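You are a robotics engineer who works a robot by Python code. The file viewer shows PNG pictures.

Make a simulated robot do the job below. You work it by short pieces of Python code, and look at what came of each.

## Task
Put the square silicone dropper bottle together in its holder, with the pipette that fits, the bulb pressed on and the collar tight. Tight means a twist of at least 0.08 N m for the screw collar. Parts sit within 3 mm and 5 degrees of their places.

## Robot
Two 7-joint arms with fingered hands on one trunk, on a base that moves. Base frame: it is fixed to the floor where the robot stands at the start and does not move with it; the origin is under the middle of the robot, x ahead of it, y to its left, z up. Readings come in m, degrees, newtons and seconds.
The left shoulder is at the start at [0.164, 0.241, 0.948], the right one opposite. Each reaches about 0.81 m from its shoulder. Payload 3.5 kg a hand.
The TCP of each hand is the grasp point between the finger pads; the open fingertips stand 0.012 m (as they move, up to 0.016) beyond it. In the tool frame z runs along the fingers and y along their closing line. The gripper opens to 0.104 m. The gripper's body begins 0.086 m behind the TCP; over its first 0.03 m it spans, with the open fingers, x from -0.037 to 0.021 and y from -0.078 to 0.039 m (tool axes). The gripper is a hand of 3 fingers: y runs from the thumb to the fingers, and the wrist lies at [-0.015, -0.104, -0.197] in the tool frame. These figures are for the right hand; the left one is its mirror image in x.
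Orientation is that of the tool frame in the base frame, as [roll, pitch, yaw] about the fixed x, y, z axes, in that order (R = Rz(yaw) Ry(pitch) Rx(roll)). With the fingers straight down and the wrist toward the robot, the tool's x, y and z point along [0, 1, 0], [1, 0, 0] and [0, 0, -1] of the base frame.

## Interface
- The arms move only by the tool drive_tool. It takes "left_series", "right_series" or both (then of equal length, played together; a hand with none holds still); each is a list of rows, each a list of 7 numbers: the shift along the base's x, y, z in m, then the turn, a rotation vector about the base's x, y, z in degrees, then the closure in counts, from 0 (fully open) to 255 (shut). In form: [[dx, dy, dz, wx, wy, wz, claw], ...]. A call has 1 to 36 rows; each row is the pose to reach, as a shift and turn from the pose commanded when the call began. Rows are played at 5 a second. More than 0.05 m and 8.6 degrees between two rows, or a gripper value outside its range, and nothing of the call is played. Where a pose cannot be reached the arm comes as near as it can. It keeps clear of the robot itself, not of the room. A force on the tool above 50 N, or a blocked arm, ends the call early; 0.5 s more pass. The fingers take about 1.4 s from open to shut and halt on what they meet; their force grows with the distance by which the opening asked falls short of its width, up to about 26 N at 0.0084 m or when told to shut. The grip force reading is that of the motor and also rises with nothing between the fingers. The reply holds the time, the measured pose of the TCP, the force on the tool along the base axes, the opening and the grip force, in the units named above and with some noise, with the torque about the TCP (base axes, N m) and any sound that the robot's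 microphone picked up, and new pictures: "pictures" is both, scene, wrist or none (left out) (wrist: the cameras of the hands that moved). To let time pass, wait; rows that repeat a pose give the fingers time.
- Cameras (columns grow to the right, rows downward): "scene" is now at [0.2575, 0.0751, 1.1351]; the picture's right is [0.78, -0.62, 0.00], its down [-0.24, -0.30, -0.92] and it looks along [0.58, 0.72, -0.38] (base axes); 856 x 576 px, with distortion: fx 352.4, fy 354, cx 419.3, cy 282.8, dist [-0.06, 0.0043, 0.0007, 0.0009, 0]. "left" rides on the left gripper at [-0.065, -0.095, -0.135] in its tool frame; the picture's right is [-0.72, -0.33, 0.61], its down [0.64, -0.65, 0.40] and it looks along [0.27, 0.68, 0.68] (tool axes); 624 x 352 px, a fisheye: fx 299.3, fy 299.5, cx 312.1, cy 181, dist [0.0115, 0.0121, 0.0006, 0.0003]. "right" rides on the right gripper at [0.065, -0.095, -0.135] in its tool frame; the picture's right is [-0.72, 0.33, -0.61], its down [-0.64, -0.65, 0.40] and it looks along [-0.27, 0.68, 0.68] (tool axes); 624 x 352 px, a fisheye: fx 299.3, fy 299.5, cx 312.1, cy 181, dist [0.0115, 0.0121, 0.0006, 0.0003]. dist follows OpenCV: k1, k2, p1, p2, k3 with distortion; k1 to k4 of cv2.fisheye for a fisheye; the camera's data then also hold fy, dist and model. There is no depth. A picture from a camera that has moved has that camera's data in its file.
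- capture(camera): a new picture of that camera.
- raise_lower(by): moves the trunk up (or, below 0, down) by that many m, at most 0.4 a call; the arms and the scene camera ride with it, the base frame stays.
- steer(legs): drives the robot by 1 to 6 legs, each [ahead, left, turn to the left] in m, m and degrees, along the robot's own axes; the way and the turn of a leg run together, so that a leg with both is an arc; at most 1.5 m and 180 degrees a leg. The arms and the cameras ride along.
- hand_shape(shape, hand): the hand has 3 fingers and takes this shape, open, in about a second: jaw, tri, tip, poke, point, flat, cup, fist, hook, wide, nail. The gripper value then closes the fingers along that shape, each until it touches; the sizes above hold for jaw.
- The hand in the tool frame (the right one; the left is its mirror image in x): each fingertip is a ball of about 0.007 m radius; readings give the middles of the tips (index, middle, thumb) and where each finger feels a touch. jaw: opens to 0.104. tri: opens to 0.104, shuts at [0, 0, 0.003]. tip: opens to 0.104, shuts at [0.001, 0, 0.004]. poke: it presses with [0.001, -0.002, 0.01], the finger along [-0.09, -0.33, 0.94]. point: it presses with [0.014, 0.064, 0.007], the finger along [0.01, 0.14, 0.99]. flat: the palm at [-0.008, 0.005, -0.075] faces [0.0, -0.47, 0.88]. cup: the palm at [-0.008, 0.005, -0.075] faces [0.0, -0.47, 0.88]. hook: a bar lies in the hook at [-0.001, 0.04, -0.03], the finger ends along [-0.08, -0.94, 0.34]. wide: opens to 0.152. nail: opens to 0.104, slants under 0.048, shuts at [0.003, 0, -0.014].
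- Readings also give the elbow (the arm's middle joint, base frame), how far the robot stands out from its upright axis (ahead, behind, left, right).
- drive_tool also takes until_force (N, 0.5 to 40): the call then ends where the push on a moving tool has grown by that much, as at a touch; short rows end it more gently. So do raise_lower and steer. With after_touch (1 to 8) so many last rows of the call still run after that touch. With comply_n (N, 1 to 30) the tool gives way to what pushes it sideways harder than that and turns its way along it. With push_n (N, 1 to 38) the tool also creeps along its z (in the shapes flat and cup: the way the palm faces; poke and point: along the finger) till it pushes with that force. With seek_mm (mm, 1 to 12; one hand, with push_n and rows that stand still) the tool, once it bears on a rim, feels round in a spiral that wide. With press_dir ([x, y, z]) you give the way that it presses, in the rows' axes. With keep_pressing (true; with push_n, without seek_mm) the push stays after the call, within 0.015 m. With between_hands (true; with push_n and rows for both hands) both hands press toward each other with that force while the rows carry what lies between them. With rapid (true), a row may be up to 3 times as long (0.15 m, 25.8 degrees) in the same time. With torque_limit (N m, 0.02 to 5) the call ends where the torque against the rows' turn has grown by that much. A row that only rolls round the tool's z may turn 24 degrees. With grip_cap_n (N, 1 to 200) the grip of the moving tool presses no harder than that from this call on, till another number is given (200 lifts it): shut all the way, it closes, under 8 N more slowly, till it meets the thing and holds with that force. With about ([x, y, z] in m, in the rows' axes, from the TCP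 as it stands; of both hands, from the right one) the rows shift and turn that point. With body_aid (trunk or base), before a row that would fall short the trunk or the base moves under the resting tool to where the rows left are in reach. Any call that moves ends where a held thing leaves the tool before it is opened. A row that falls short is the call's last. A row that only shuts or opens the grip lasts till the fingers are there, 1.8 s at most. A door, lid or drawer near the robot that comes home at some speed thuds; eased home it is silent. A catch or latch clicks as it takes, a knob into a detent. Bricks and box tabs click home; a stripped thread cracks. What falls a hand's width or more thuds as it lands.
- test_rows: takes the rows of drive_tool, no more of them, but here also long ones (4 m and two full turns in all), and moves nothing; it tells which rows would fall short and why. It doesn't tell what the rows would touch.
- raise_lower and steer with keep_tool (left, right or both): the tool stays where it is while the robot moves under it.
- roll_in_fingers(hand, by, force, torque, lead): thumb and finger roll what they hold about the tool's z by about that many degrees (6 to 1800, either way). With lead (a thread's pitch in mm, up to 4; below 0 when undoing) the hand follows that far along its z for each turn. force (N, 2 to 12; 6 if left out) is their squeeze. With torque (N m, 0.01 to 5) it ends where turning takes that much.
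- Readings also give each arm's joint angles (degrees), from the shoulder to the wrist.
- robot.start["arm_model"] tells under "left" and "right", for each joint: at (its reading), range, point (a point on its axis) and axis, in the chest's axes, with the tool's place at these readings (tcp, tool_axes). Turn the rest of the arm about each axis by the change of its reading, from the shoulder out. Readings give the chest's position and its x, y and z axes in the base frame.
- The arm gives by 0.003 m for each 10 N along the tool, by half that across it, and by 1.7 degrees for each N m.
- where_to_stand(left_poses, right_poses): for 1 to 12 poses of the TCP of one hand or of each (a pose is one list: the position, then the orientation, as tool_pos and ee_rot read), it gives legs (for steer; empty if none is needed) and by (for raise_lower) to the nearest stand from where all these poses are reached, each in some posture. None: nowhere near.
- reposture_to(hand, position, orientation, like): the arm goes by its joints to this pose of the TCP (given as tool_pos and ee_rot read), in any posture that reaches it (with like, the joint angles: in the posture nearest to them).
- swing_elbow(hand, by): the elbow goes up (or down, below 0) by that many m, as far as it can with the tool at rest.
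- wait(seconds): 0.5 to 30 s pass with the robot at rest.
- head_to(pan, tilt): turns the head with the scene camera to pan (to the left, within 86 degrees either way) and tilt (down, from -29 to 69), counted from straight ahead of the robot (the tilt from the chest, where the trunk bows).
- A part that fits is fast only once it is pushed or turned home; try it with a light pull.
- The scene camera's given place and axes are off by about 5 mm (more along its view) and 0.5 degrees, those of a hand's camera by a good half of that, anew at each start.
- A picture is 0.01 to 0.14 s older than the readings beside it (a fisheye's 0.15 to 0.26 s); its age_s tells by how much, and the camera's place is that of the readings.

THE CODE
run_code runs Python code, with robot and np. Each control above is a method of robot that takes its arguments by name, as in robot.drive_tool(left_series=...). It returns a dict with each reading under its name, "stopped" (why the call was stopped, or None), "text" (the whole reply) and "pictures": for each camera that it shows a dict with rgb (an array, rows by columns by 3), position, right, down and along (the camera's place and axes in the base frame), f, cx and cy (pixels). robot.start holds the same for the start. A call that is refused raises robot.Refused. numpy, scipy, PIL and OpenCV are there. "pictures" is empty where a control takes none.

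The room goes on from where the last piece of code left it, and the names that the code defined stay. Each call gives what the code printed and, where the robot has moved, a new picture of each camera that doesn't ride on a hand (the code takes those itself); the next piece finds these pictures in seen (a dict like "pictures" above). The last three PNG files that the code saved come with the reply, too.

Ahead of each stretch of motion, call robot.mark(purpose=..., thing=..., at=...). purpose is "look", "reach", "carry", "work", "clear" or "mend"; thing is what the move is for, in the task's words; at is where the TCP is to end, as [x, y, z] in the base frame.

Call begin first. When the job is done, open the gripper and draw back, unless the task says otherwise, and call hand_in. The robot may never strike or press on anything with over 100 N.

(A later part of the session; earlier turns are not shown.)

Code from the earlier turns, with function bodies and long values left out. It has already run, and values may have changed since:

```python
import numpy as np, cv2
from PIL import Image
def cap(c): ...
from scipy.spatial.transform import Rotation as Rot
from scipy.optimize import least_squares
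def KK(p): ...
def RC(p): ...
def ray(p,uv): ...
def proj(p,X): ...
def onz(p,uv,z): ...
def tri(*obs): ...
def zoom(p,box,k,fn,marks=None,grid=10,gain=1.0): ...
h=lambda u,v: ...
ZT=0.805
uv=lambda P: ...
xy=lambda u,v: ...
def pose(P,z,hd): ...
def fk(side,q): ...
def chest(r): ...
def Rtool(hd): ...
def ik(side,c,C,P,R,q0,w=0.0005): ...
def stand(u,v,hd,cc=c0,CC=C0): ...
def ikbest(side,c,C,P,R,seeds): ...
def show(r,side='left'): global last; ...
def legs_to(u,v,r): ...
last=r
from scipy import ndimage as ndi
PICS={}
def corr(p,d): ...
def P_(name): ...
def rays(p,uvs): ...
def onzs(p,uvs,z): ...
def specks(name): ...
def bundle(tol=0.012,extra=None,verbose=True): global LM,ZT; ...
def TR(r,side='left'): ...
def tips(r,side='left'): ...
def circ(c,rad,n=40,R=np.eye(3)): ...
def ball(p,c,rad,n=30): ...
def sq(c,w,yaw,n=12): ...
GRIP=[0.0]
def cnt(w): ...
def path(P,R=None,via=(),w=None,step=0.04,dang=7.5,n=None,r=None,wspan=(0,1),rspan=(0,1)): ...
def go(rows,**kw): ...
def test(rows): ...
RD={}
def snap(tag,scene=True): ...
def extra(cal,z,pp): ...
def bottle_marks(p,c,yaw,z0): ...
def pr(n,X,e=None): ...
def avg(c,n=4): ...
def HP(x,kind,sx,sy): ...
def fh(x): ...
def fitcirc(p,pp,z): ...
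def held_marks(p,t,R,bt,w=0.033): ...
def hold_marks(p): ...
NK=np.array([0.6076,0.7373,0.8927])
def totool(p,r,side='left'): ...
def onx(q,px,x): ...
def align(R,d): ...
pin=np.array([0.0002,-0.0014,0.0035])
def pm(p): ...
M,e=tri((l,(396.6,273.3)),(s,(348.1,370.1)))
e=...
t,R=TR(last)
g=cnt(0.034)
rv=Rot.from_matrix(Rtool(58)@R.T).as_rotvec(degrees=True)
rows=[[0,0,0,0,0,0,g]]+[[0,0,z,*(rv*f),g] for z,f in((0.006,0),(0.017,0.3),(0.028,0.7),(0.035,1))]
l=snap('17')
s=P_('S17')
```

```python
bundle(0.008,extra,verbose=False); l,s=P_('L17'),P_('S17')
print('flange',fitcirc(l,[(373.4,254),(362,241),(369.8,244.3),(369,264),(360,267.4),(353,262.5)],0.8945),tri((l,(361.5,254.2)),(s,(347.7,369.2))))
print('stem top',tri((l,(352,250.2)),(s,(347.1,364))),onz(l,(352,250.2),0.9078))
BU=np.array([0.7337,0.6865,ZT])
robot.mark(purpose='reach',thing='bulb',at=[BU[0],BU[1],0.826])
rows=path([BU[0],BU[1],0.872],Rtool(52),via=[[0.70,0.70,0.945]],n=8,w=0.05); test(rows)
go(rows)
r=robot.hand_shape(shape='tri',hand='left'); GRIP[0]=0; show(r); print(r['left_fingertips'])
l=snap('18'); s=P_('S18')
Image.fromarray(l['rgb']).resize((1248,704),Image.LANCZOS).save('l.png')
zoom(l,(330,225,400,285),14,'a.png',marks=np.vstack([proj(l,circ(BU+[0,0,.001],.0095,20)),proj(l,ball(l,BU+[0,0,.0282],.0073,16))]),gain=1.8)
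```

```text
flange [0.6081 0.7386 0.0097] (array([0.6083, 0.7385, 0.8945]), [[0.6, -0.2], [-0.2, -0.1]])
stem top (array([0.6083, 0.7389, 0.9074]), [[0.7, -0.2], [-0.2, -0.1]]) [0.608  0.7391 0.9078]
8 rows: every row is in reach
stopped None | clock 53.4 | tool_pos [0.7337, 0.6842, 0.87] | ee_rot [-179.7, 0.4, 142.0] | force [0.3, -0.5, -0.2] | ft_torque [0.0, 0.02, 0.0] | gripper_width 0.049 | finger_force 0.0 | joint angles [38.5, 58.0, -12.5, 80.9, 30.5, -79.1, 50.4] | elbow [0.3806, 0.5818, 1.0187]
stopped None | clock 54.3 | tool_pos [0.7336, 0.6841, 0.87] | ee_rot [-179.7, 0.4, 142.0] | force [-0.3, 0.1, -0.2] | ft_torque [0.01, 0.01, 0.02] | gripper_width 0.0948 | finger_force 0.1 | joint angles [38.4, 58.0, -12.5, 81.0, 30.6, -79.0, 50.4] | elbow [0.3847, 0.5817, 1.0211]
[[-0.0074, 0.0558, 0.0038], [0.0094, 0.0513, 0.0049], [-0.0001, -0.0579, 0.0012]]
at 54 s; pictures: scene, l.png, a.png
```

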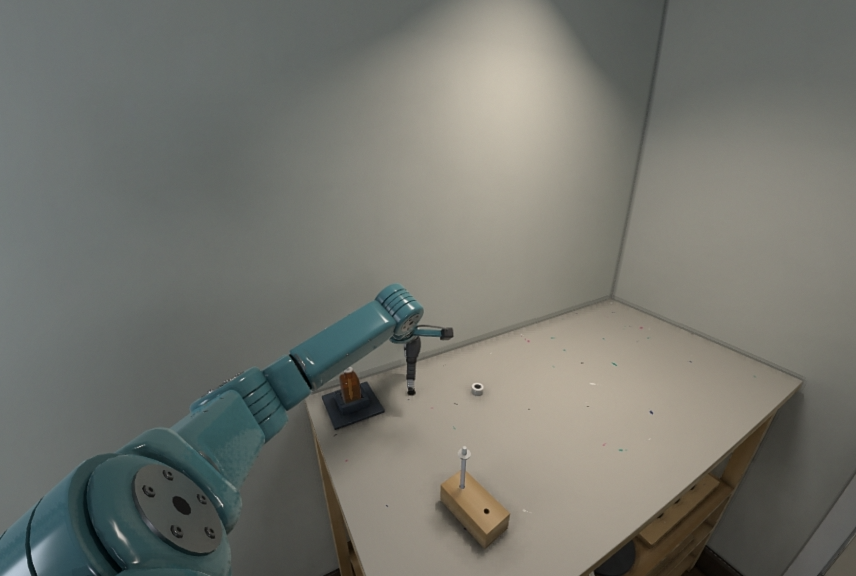

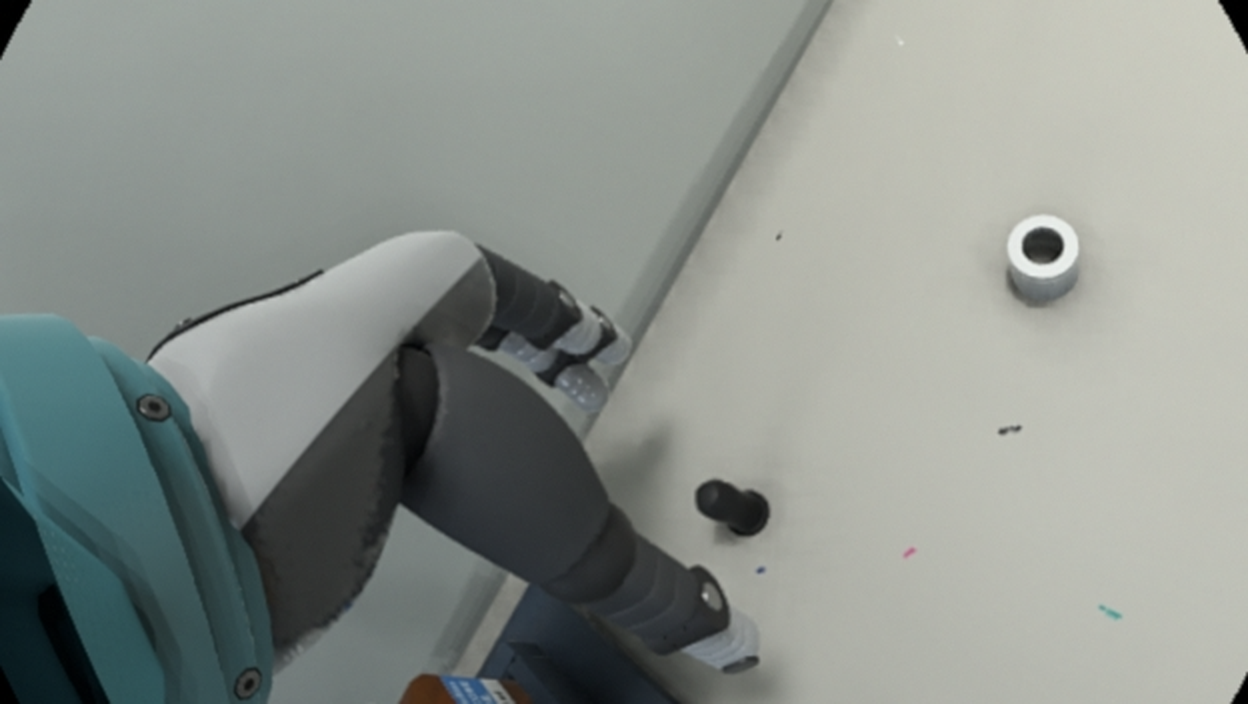

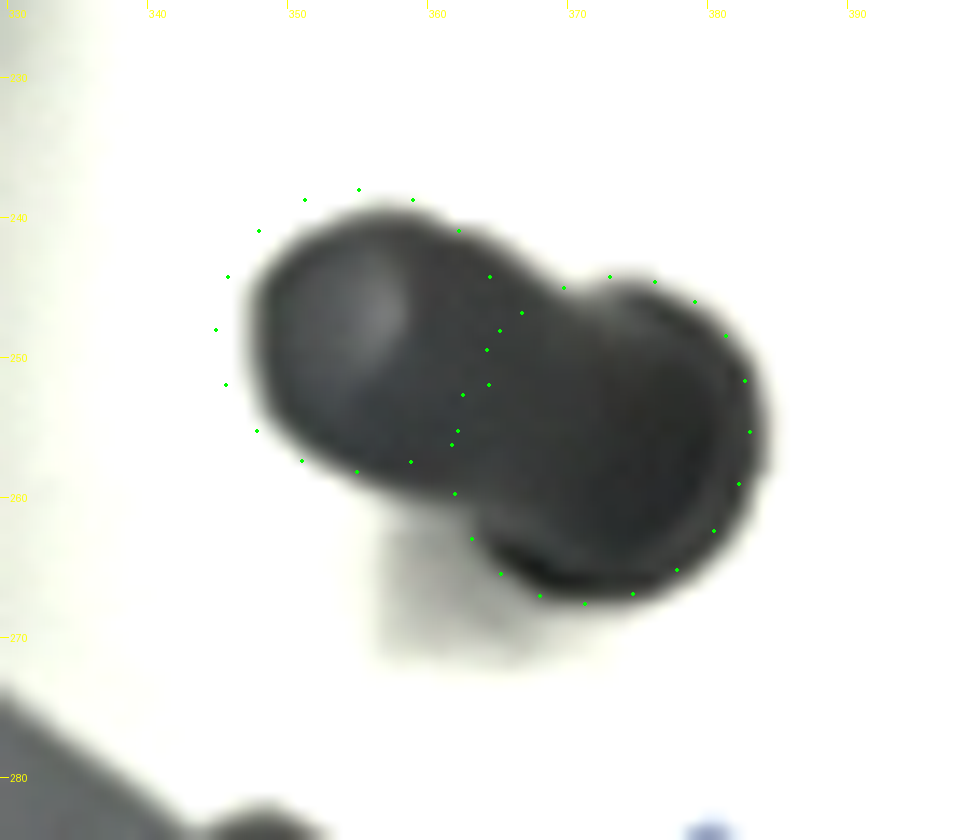

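```python
BU=np.array([0.7342,0.6867,ZT])
Ru=Rtool(52)@Rot.from_euler('x',-1.5,degrees=True).as_matrix()
print('thumb/finger heights',(Ru@np.array([0,-0.013,0.0027]))[2],(Ru@np.array([0,0.010,0.0038]))[2])
Pu=BU+[0,0,0.019]-Ru@np.array([0.001,0,0.0033])
rows=path(Pu,Ru,via=[Pu+[0,0,0.03]],w=0.032,n=7,wspan=(0,0.7))
go(rows,grip_cap_n=18); print(Pu,last['left_fingertips'])
l=snap('19'); t,R=TR(last); print('bulb in tool',R.T@(BU+[0,0,0.019]-t))
zoom(l,(280,180,400,300),8,'a.png',marks=np.vstack([proj(l,circ(BU+[0,0,.001],.0095,20))]+[proj(l,ball(l,t,.007,16)) for t in tips(last)]),gain=1.6)
```

```text
thumb/finger heights -0.003039375105436357 -0.0035369283518283845
stopped None | clock 58.4 | tool_pos [0.735, 0.6869, 0.8245] | ee_rot [178.4, -0.1, 142.0] | force [0.0, 0.8, -0.4] | ft_torque [0.0, 0.02, 0.01] | gripper_width 0.031 | finger_force 0.2 | joint angles [34.5, 55.4, -13.5, 78.2, 26.1, -72.2, 52.7] | elbow [0.379, 0.5735, 1.0017]
[0.7349 0.686  0.8236] [[-0.0085, 0.0215, 0.0042], [0.0085, 0.0226, 0.0023], [-0.0007, -0.0203, 0.002]]
bulb in tool [ 0.0005 -0.0008  0.0042]
at 58 s; pictures: scene, a.png
```

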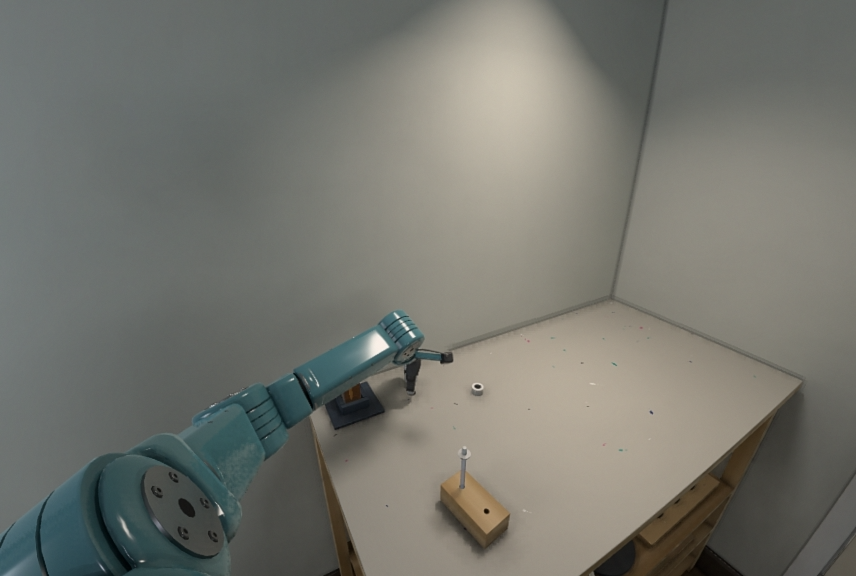

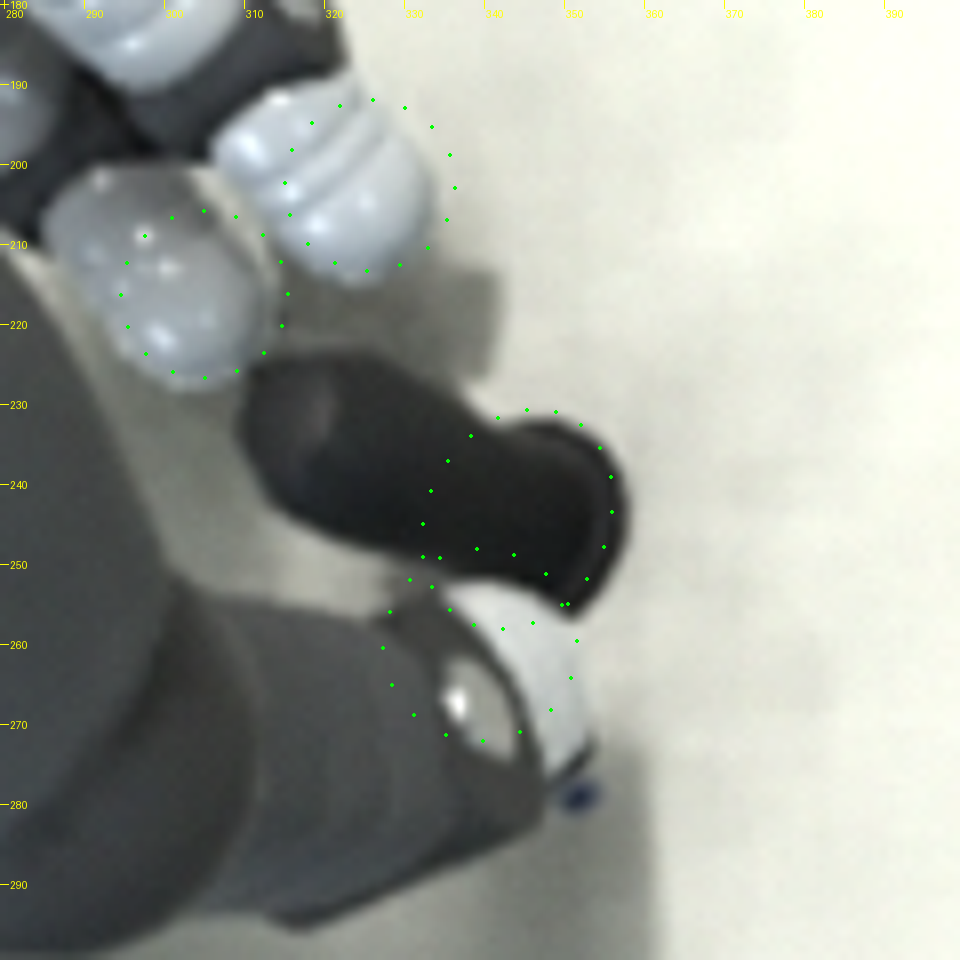

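```python
d=R@np.array([0,-0.0024,0.0008]); g=GRIP[0]
go([[*map(float,d),0,0,0,g+10],[*map(float,d),0,0,0,255],[*map(float,d),0,0,0,255]],grip_cap_n=16); print(last['left_fingertips'])
l=snap('20'); t,R=TR(last); print('bulb in tool',R.T@(BU+[0,0,0.019]-t))
zoom(l,(280,180,400,300),8,'a.png',marks=np.vstack([proj(l,circ(BU+[0,0,.001],.0095,20))]+[proj(l,ball(l,t,.007,16)) for t in tips(last)]),gain=1.6)
```

```text
stopped None | clock 60.4 | tool_pos [0.7333, 0.6841, 0.8239] | ee_rot [178.4, -0.1, 142.0] | force [-0.1, -0.6, 0.0] | ft_torque [0.02, -0.03, -0.04] | gripper_width 0.0079 | finger_force 13.3 | joint angles [34.0, 55.5, -13.4, 78.8, 26.1, -72.3, 53.1] | elbow [0.3787, 0.576, 1.0005]
   left_touch [[-0.0065, 0.0061, 0.0036], [0.0049, 0.0061, 0.0026], [0.0004, -0.0063, 0.0021]]
[[-0.0092, 0.0101, 0.0042], [0.0092, 0.0083, 0.0026], [-0.0001, -0.0122, 0.0019]]
bulb in tool [0.0009 0.0025 0.0037]
at 60 s; pictures: scene, a.png
```

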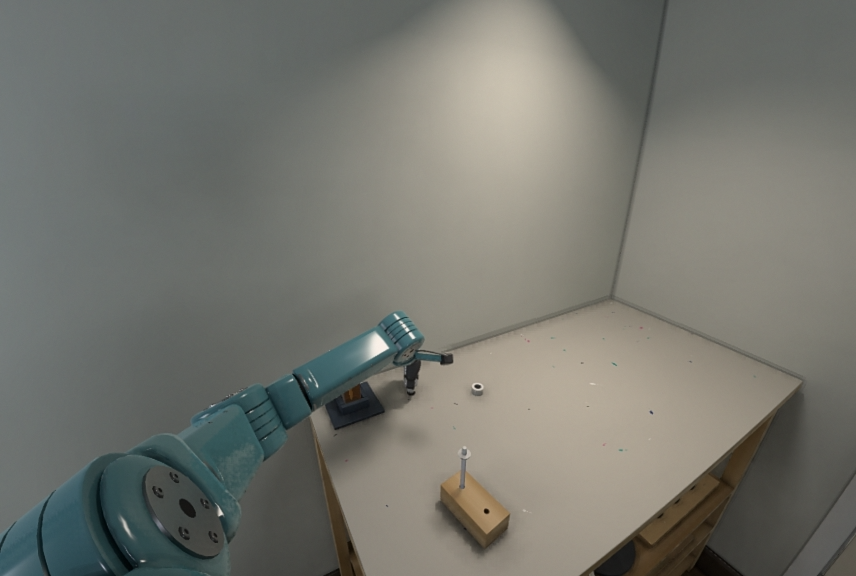

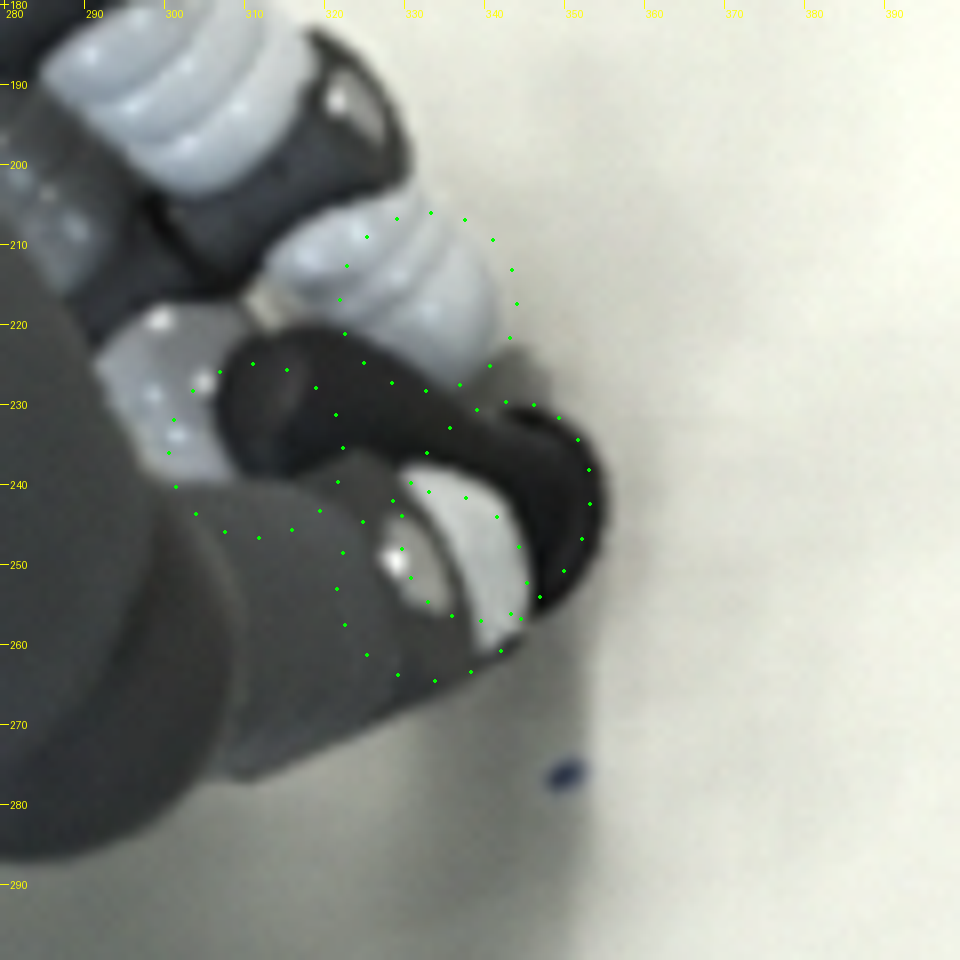

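```python
bundle(0.008,extra,verbose=False)
def edge_pts(p,c,angs,r0,r1,sign=1,ch=None):
    """sub-pixel edge along rays from pixel c: strongest brightness rise (sign 1) or fall"""
    im=p['rgb'].astype(float); im=im.mean(2) if ch is None else im[...,ch]; out=[]
    for a_ in np.radians(angs):
        rr=np.arange(r0,r1,0.1); v=ndi.map_coordinates(im,[c[1]+rr*np.sin(a_),c[0]+rr*np.cos(a_)],order=3)
        g=sign*ndi.gaussian_filter1d(v,4,order=1); i=np.argmax(g); out.append((c[0]+rr[i]*np.cos(a_),c[1]+rr[i]*np.sin(a_)))
    return np.array(out)
def fitc_r(p,pp,z,rad):
    X=onzs(p,pp,z)[:,:2]; s=least_squares(lambda x:np.linalg.norm(X-x,axis=1)-rad,onz(p,CTR,z)[:2]); return s.x,np.abs(s.fun).max()
for n,CTR,angs in (('L18',(373,256),range(-70,130,15)),('L19',(346,244.5),range(-80,60,12)),('L20',(343,244),range(-70,70,12))):
    p=P_(n); e=edge_pts(p,CTR,list(angs),8,16); print(n,fitcirc(p,e,ZT+0.0005),fitc_r(p,e,ZT+0.0005,0.0095))
t,R=TR(RD['20']); c,_=fitc_r(P_('L20'),e,ZT+0.0005,0.0095); bfT=R.T@(np.r_[c,ZT]-t); axT=R.T@np.array([0,0,-1.]); print('foot in tool',bfT,axT)
ST=np.array([0.6081,0.7386,0.9077])
Rq=Rot.from_euler('z',6,degrees=True).as_matrix()@R; Pq=ST+[0,0,0.007]-Rq@bfT
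rows=path(Pq,Rq,via=[t+[0,0,0.07],Pq+[0.03,-0.012,0.02]],n=10); test(rows); print(np.array(rows)[:,:3]+t+R@bfT)
```

```text
L18 [0.734  0.6852 0.0093] (array([0.734 , 0.6854]), np.float64(0.00036634536457593424))
L19 [0.7339 0.6853 0.0096] (array([0.734 , 0.6853]), np.float64(0.0002528224085702607))
L20 [0.7328 0.6856 0.0096] (array([0.7329, 0.6855]), np.float64(0.00014507242255532363))
foot in tool [0.0012 0.0002 0.0226] [-0.0017 -0.0279  0.9996]
10 rows: every row is in reach
[[0.732  0.6859 0.8131]
 [0.7279 0.6876 0.8296]
 [0.7194 0.6914 0.8484]
 [0.7064 0.6969 0.8672]
 [0.6901 0.704  0.8846]
 [0.6717 0.7119 0.8993]
 [0.6526 0.7201 0.9104]
 [0.6343 0.7279 0.917 ]
 [0.6187 0.7344 0.9182]
 [0.6082 0.7387 0.9147]]
at 60 s; pictures: scene
```

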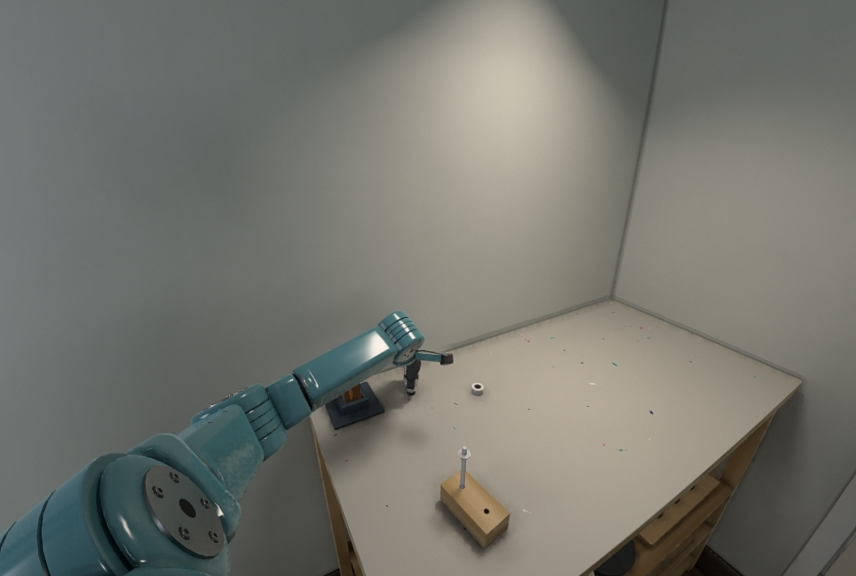

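```python
robot.mark(purpose='carry',thing='bulb',at=(ST-[0,0,0.013]-Rq@bfT).tolist())
go(rows); l=snap('21'); s=P_('S21'); t,R=TR(last); F=t+R@bfT; print('foot',F)
def pm(p): return np.vstack([proj(p,circ([*ST[:2],0.8945],.0097,24)),proj(p,circ(F,.0095,24))])
zoom(l,(290,200,400,290),10,'a.png',gain=1.3,marks=pm(l))
zoom(s,(325,335,370,385),20,'b.png',gain=1.5,marks=pm(s),grid=5)
```

```text
stopped None | clock 62.9 | tool_pos [0.6069, 0.7406, 0.9377] | ee_rot [178.0, -0.2, 147.9] | force [0.0, 0.1, 0.1] | ft_torque [0.01, -0.01, 0.0] | gripper_width 0.0057 | finger_force 16.4 | joint angles [-5.2, 66.1, 34.5, 101.0, 38.2, -86.5, 49.8] | elbow [0.2715, 0.6147, 1.0388]
   left_touch [[-0.0059, 0.0065, 0.0025], [0.0038, 0.0063, 0.0037], [-0.0001, -0.0057, 0.0018]]
foot [0.6064 0.7421 0.9151]
at 63 s; pictures: scene, a.png, b.png
```

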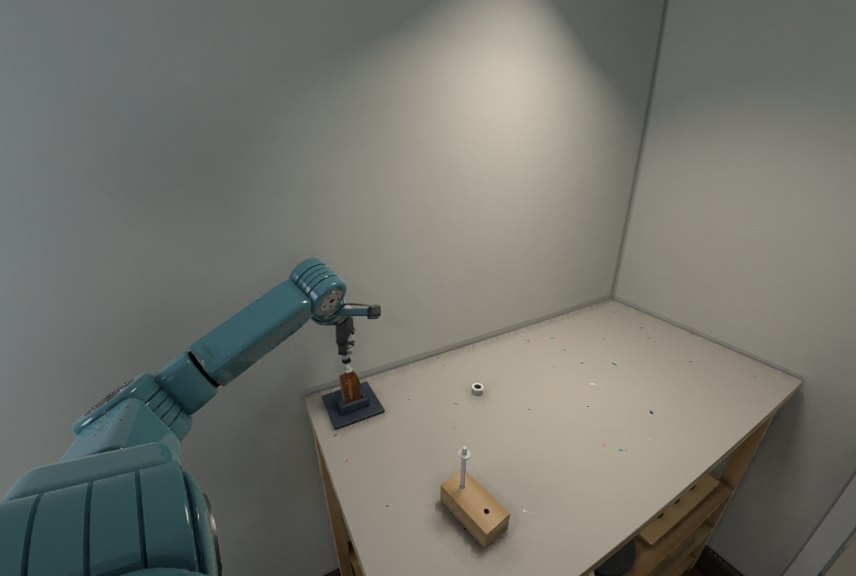

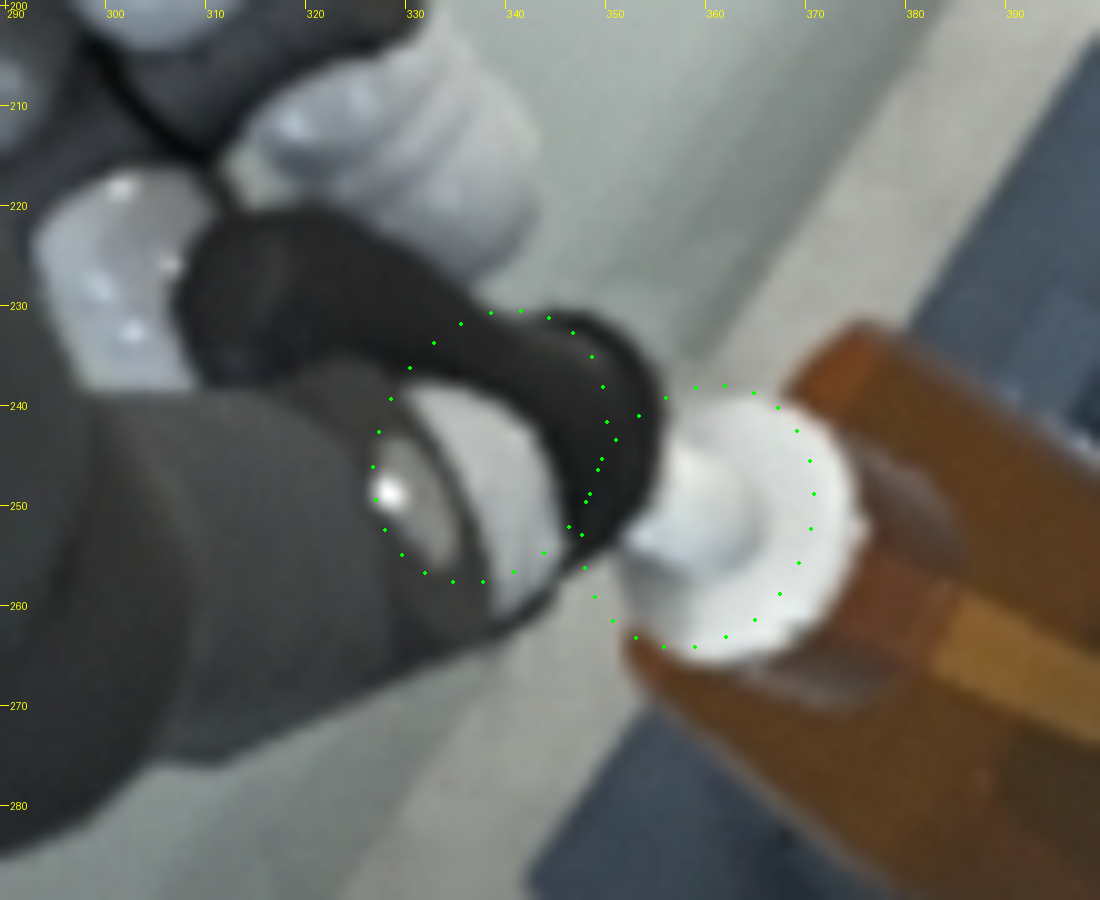

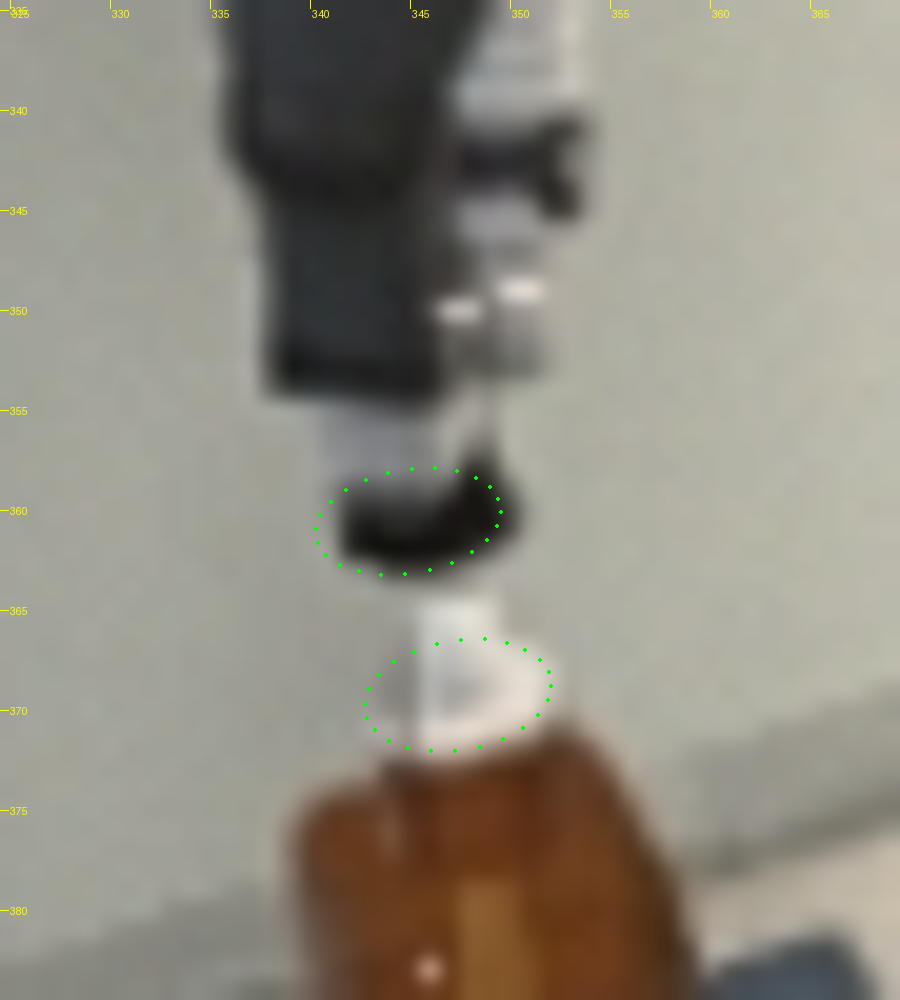

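```python
def camtool(p,r): 
    q=totool(p,r); return q['position']
print('cam in tool',camtool(PICS['L21'],RD['21']),camtool(PICS['L20'],RD['20']))
r=robot.wait(seconds=0.5); show(r)
l=snap('21'); s=P_('S21'); t,R=TR(last); F=t+R@bfT; print('foot',F,camtool(PICS['L21'],last))
zoom(l,(290,200,400,290),10,'a.png',gain=1.3,marks=pm(l))
zoom(s,(325,335,370,385),20,'b.png',gain=1.5,marks=pm(s),grid=5)
```

```text
cam in tool [-0.0655 -0.0963 -0.1331] [-0.0638 -0.0936 -0.1349]
stopped None | clock 63.4 | tool_pos [0.607, 0.7406, 0.938] | ee_rot [178.0, -0.4, 148.1] | force [-0.8, 0.0, 0.0] | ft_torque [-0.02, 0.0, 0.0] | gripper_width 0.006 | finger_force 15.7 | joint angles [-5.0, 66.3, 34.2, 101.0, 38.1, -86.7, 50.2] | elbow [0.2735, 0.6142, 1.0419]
foot [0.6064 0.7421 0.9154] [-0.0643 -0.095  -0.134 ]
at 63 s; pictures: scene, a.png, b.png
```

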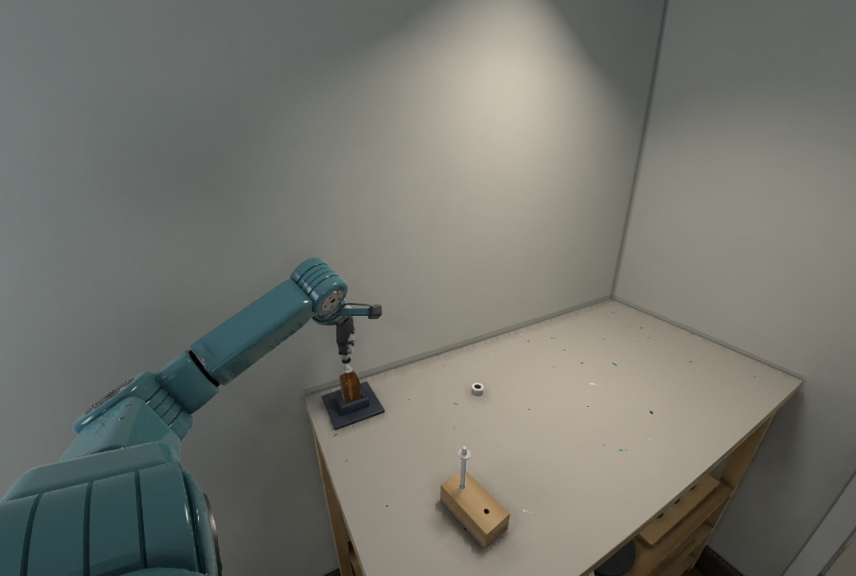

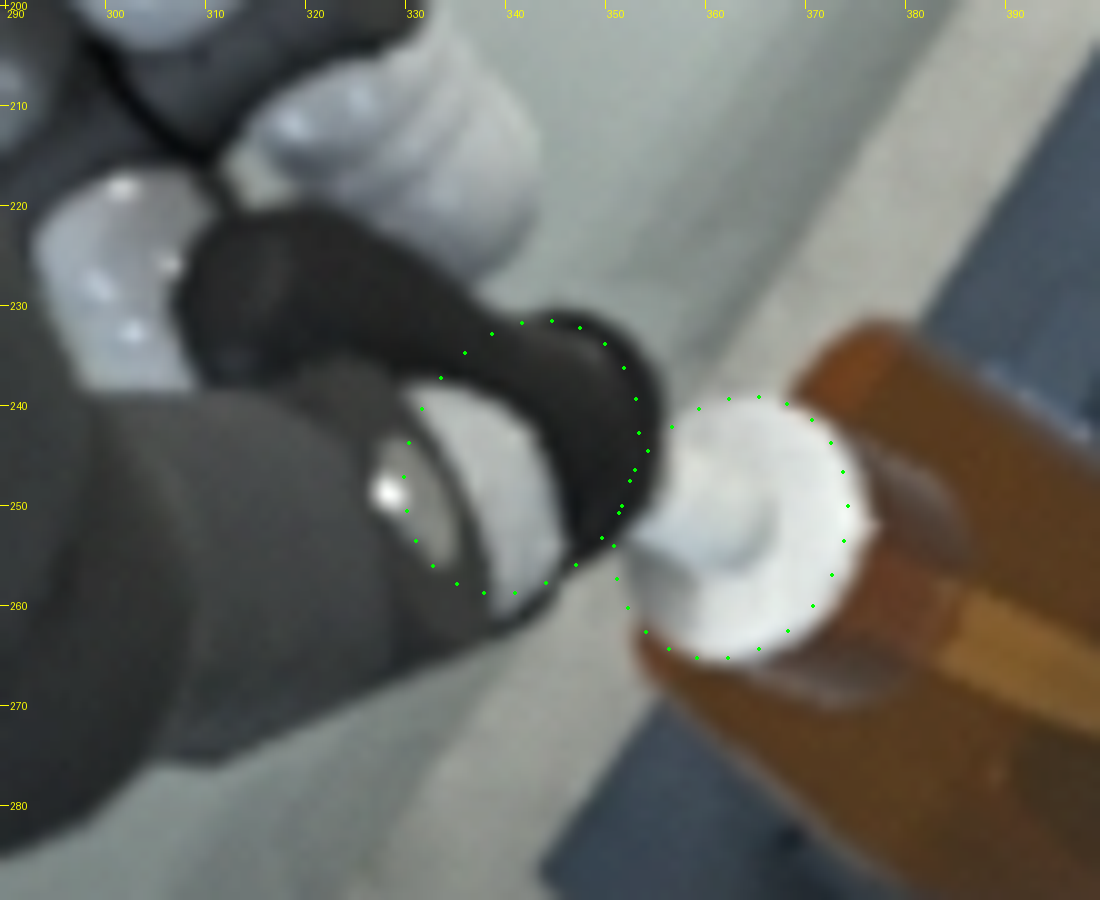

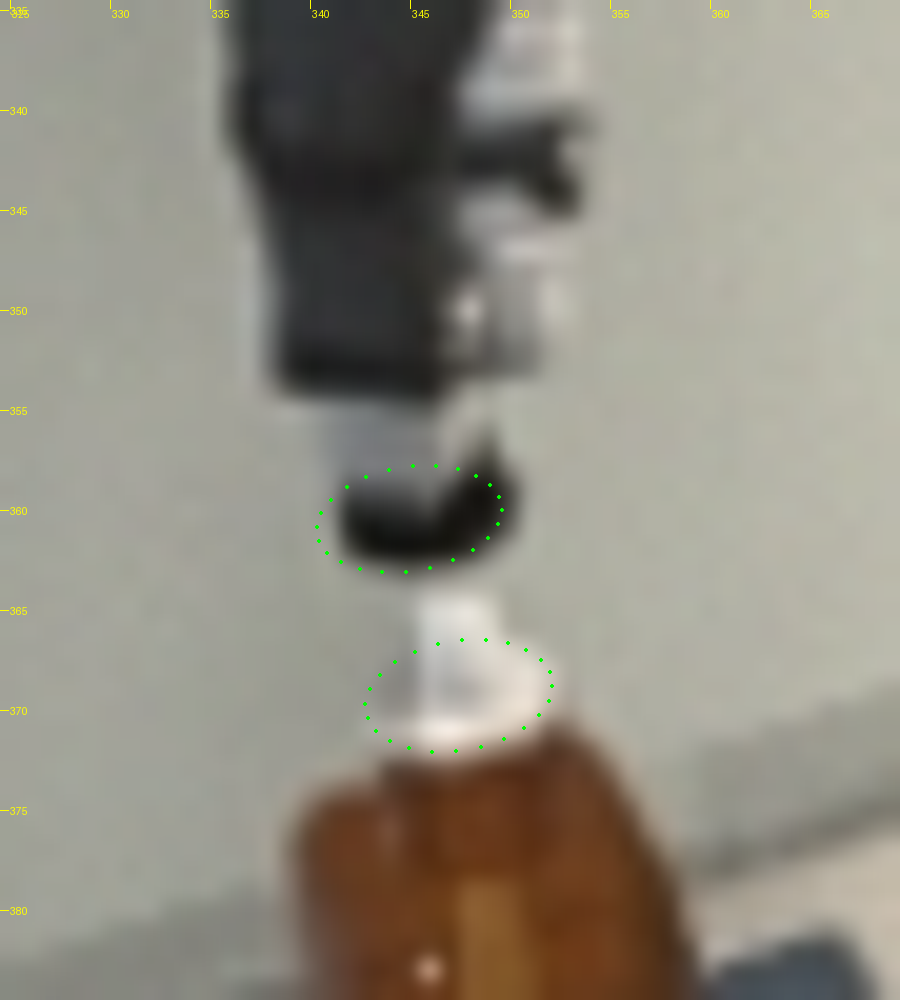

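```python
M=np.array([camtool(PICS['L'+k],RD[k]) for k in RD if 'L'+k in PICS]); print('mount',M.mean(0),M.std(0))
l=P_('L21'); s=P_('S21')
CTR=(343,244); e1=edge_pts(l,CTR,list(range(-75,56,10)),8,16); 
CTR2=(363.5,252.3); e2=edge_pts(l,CTR2,list(range(-100,116,12)),8,16,sign=-1,ch=2)
for zf in (0.9144,0.9154,0.9164):
    CTR=(343,244); a1,r1=fitc_r(l,e1,zf+0.0005,0.0095); CTR=CTR2; a2,r2=fitc_r(l,e2,0.8943,0.0097); print(zf,'foot',a1,'flange',a2,'shift',a2-a1,r1,r2)
print(fitcirc(l,e1,0.9159),fitcirc(l,e2,0.8943))
f_s=onz(s,(345.9,360.4),0.9159); g_s=onz(s,(347.75,369.2),0.8945); st=onz(s,(347.3,364),0.9077); d=ray(s,(346,365))[:2]; d/=np.linalg.norm(d); n_=np.array([d[1],-d[0]])
print('scene: foot',f_s,'flange',g_s,'stem',st,'lateral',(g_s-f_s)[:2]@n_,(st-f_s)[:2]@n_,'axis',n_)
zoom(l,(320,220,390,275),14,'a.png',marks=np.vstack([e1,e2]),gain=1.2)
```

```text
mount [-0.0642 -0.095  -0.1351] [0.0009 0.0011 0.0007]
0.9144 foot [0.6076 0.7407] flange [0.6084 0.7374] shift [ 0.0008 -0.0033] 0.0005828660579819435 0.0005573154289054347
0.9154 foot [0.6076 0.74  ] flange [0.6084 0.7374] shift [ 0.0009 -0.0026] 0.0005825768881991735 0.0005573154289054347
0.9164 foot [0.6075 0.7393] flange [0.6084 0.7374] shift [ 0.0009 -0.0019] 0.0005823628853126386 0.0005573154289054347
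[0.6076 0.7399 0.0094] [0.6084 0.7375 0.0098]
scene: foot [0.6077 0.7403 0.9159] flange [0.6087 0.7384 0.8945] stem [0.6088 0.738  0.9077] lateral 0.0017379361538589655 0.0020112336743731813 axis [ 0.9108 -0.4128]
at 63 s; pictures: a.png
```

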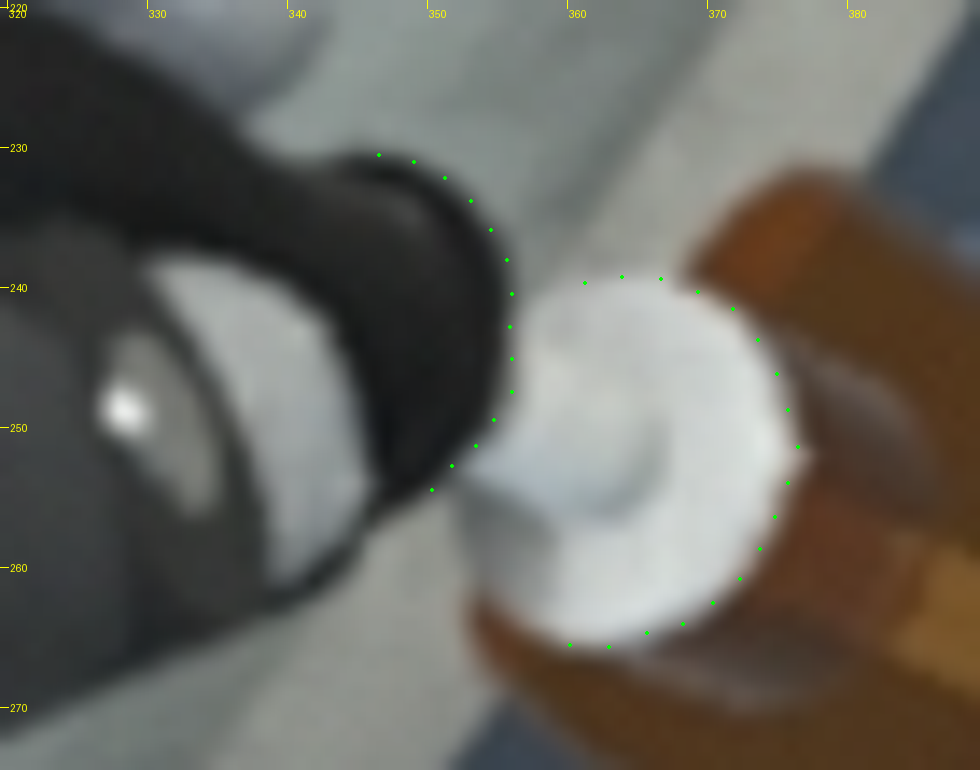

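```python
robot.mark(purpose='work',thing='bulb',at=(ST-[0,0,0.013]-R@bfT).tolist())
dx,dy=0.0009,-0.0026
rows=[[dx*0.7,dy*0.7,-0.0015,0,0,0,255],[dx,dy,-0.0035,0,0,0,255]]+[[dx,dy,-0.0035-0.002*k,0,0,0,255] for k in range(1,11)]
go(rows,until_force=3); t,R=TR(last); print('foot',t+R@bfT)
l=snap('22'); s=P_('S22')
zoom(l,(290,200,400,290),10,'a.png',gain=1.3)
zoom(s,(325,340,370,390),20,'b.png',gain=1.5,grid=5)
```

```text
stopped stopped in row 7 (left hand): the force on the tool changed by as much as was asked; the commanded pose now lies on the row's line, as far along as the tool got | clock 65.2 | tool_pos [0.6096, 0.7366, 0.9291] | ee_rot [178.0, -0.4, 148.1] | force [0.8, -0.1, 0.5] | ft_torque [0.01, 0.02, 0.02] | gripper_width 0.0063 | finger_force 15.4 | joint angles [-4.9, 65.9, 32.8, 101.3, 37.4, -86.1, 51.1] | elbow [0.2718, 0.6097, 1.039]
   left_touch [[-0.0063, 0.0061, 0.003], [0.0039, 0.0057, 0.004], [-0.001, -0.0059, 0.0012]]
foot [0.609  0.7381 0.9065]
at 65 s; pictures: scene, a.png, b.png
```

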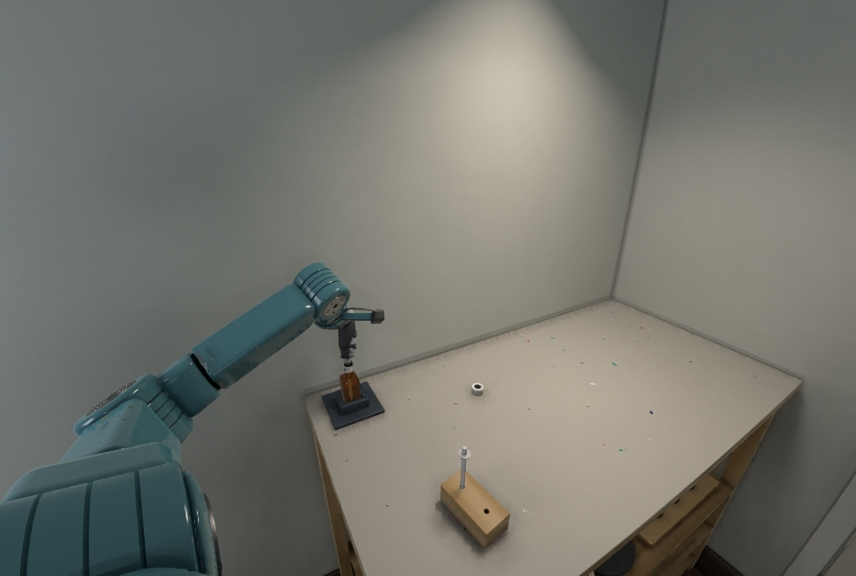

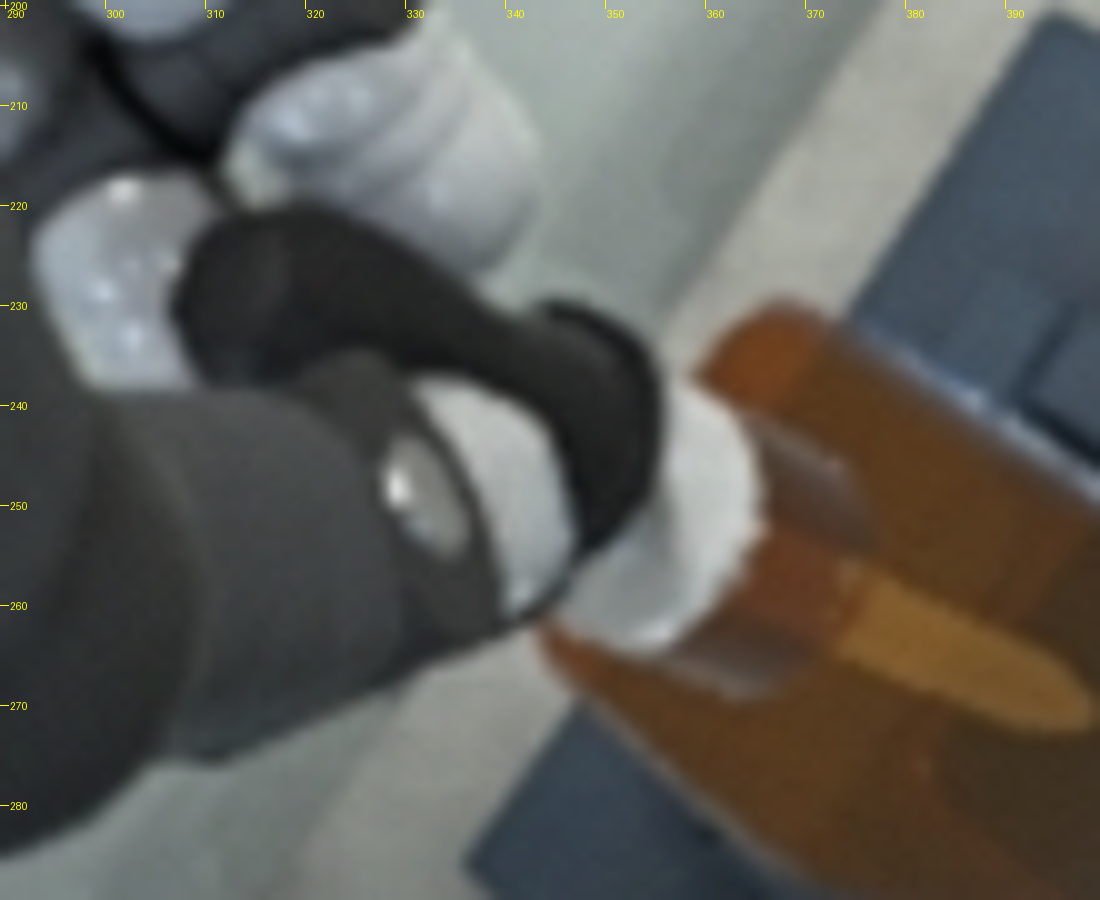

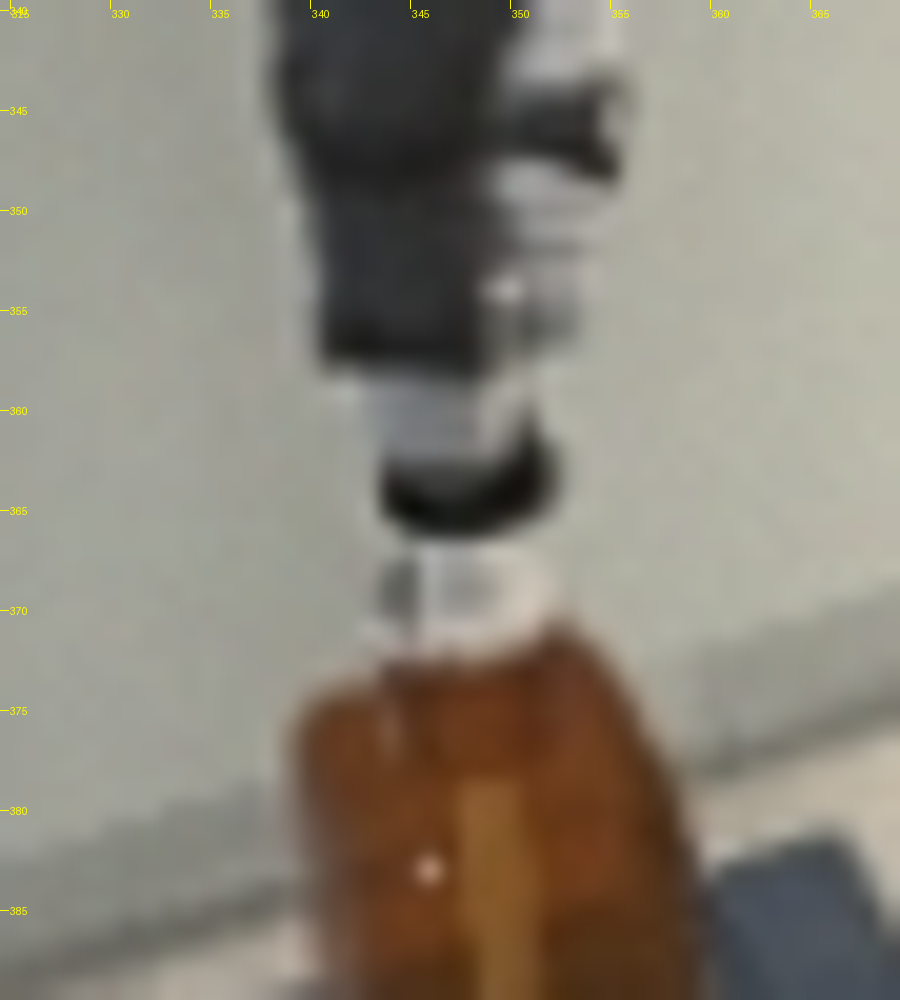

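```python
print(last['text'].split('right_tool_pos')[0][-420:])
def rel(tag,zf,c2,a2=range(-80,100,12)):
    global CTR
    l=P_('L'+tag); e1=edge_pts(l,(343,243.5),list(range(-75,46,10)),8,16); e2=edge_pts(l,c2,list(a2),9,15.5,sign=-1,ch=2)
    CTR=(343,244); a1,r1=fitc_r(l,e1,zf+0.0005,0.0095); CTR=c2; b,r2=fitc_r(l,e2,0.8943,0.0097); print('foot',a1,'flange',b,'shift',b-a1,r1,r2)
    zoom(l,(320,220,390,275),14,'a.png',marks=np.vstack([e1,e2]),gain=1.2)
rel('22',0.9065,(353.3,251),range(-60,110,12))
s=P_('S22'); f_s=onz(s,(347.9,363.6),0.907); g_s=onz(s,(347.7,369.2),0.8945); print((g_s-f_s)[:2]@n_)
```

```text
left_force: [0.8, -0.1, 0.5]
left_ft_torque: [0.01, 0.02, 0.02]
left_gripper_width: 0.0063
left_finger_force: 15.4
left_shape: tri
left_fingertips: [[-0.0087, 0.0094, 0.0035], [0.0088, 0.0077, 0.004], [-0.0006, -0.0111, 0.0019]]
left_touch: [[-0.0063, 0.0061, 0.003], [0.0039, 0.0057, 0.004], [-0.001, -0.0059, 0.0012]]
left_joint angles: [-4.9, 65.9, 32.8, 101.3, 37.4, -86.1, 51.1]
left_elbow: [0.2718, 0.6097, 1.039]

foot [0.6106 0.7361] flange [0.6087 0.7358] shift [-0.0019 -0.0003] 0.0003670924502799447 0.00031796033426757103
-0.0016982114144020836
at 65 s; pictures: a.png
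```

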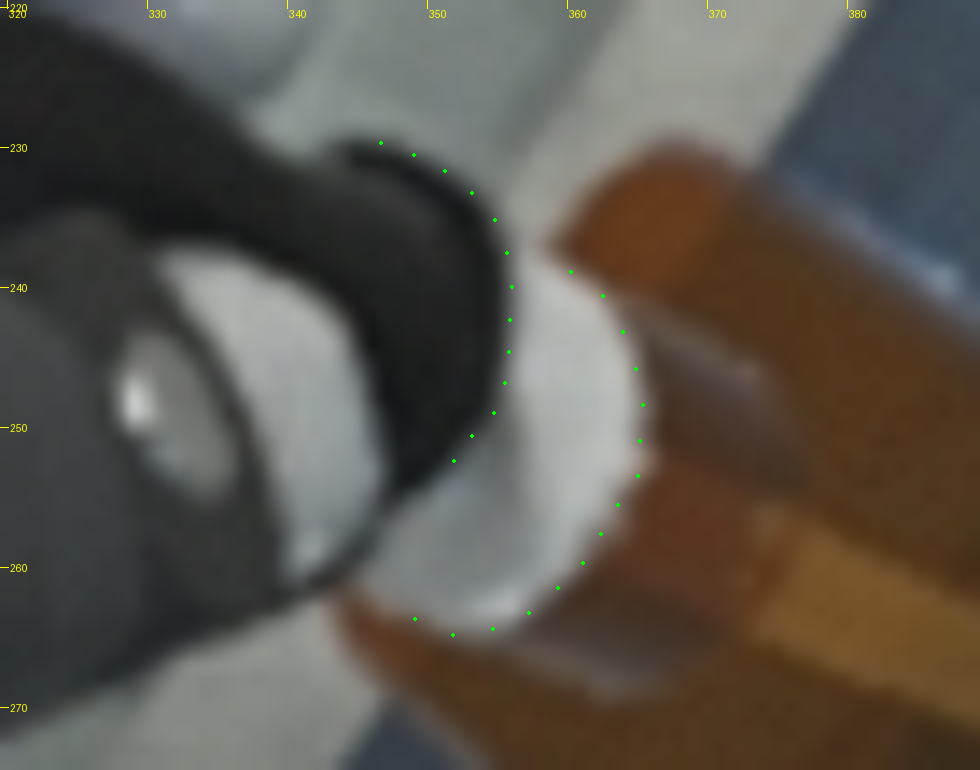

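```python
dx,dy=-0.0016,0.0
rows=[[dx*0.6,dy,0.0004,0,0,0,255],[dx,dy,0.0,0,0,0,255]]+[[dx,dy,-0.0015*k,0,0,0,255] for k in range(1,10)]
go(rows,until_force=5); t,R=TR(last); print('foot',t+R@bfT)
l=snap('23'); s=P_('S23')
zoom(l,(290,200,400,290),10,'a.png',gain=1.3)
zoom(s,(325,340,370,390),20,'b.png',gain=1.5,grid=5)
```

```text
stopped stopped in row 6 (left hand): the force on the tool changed by as much as was asked; the commanded pose now lies on the row's line, as far along as the tool got | clock 66.9 | tool_pos [0.6085, 0.7353, 0.929] | ee_rot [177.7, -0.3, 148.1] | force [0.9, 0.0, 0.8] | ft_torque [0.02, 0.0, 0.01] | gripper_width 0.0063 | finger_force 15.3 | joint angles [-5.3, 65.3, 33.5, 101.8, 37.0, -86.1, 50.8] | elbow [0.2735, 0.6111, 1.0377]
   left_touch [[-0.0075, 0.0066, 0.003], [0.0031, 0.0049, 0.0047], [-0.0004, -0.0065, 0.0015]]
foot [0.608  0.7369 0.9064]
at 67 s; pictures: scene, a.png, b.png
```

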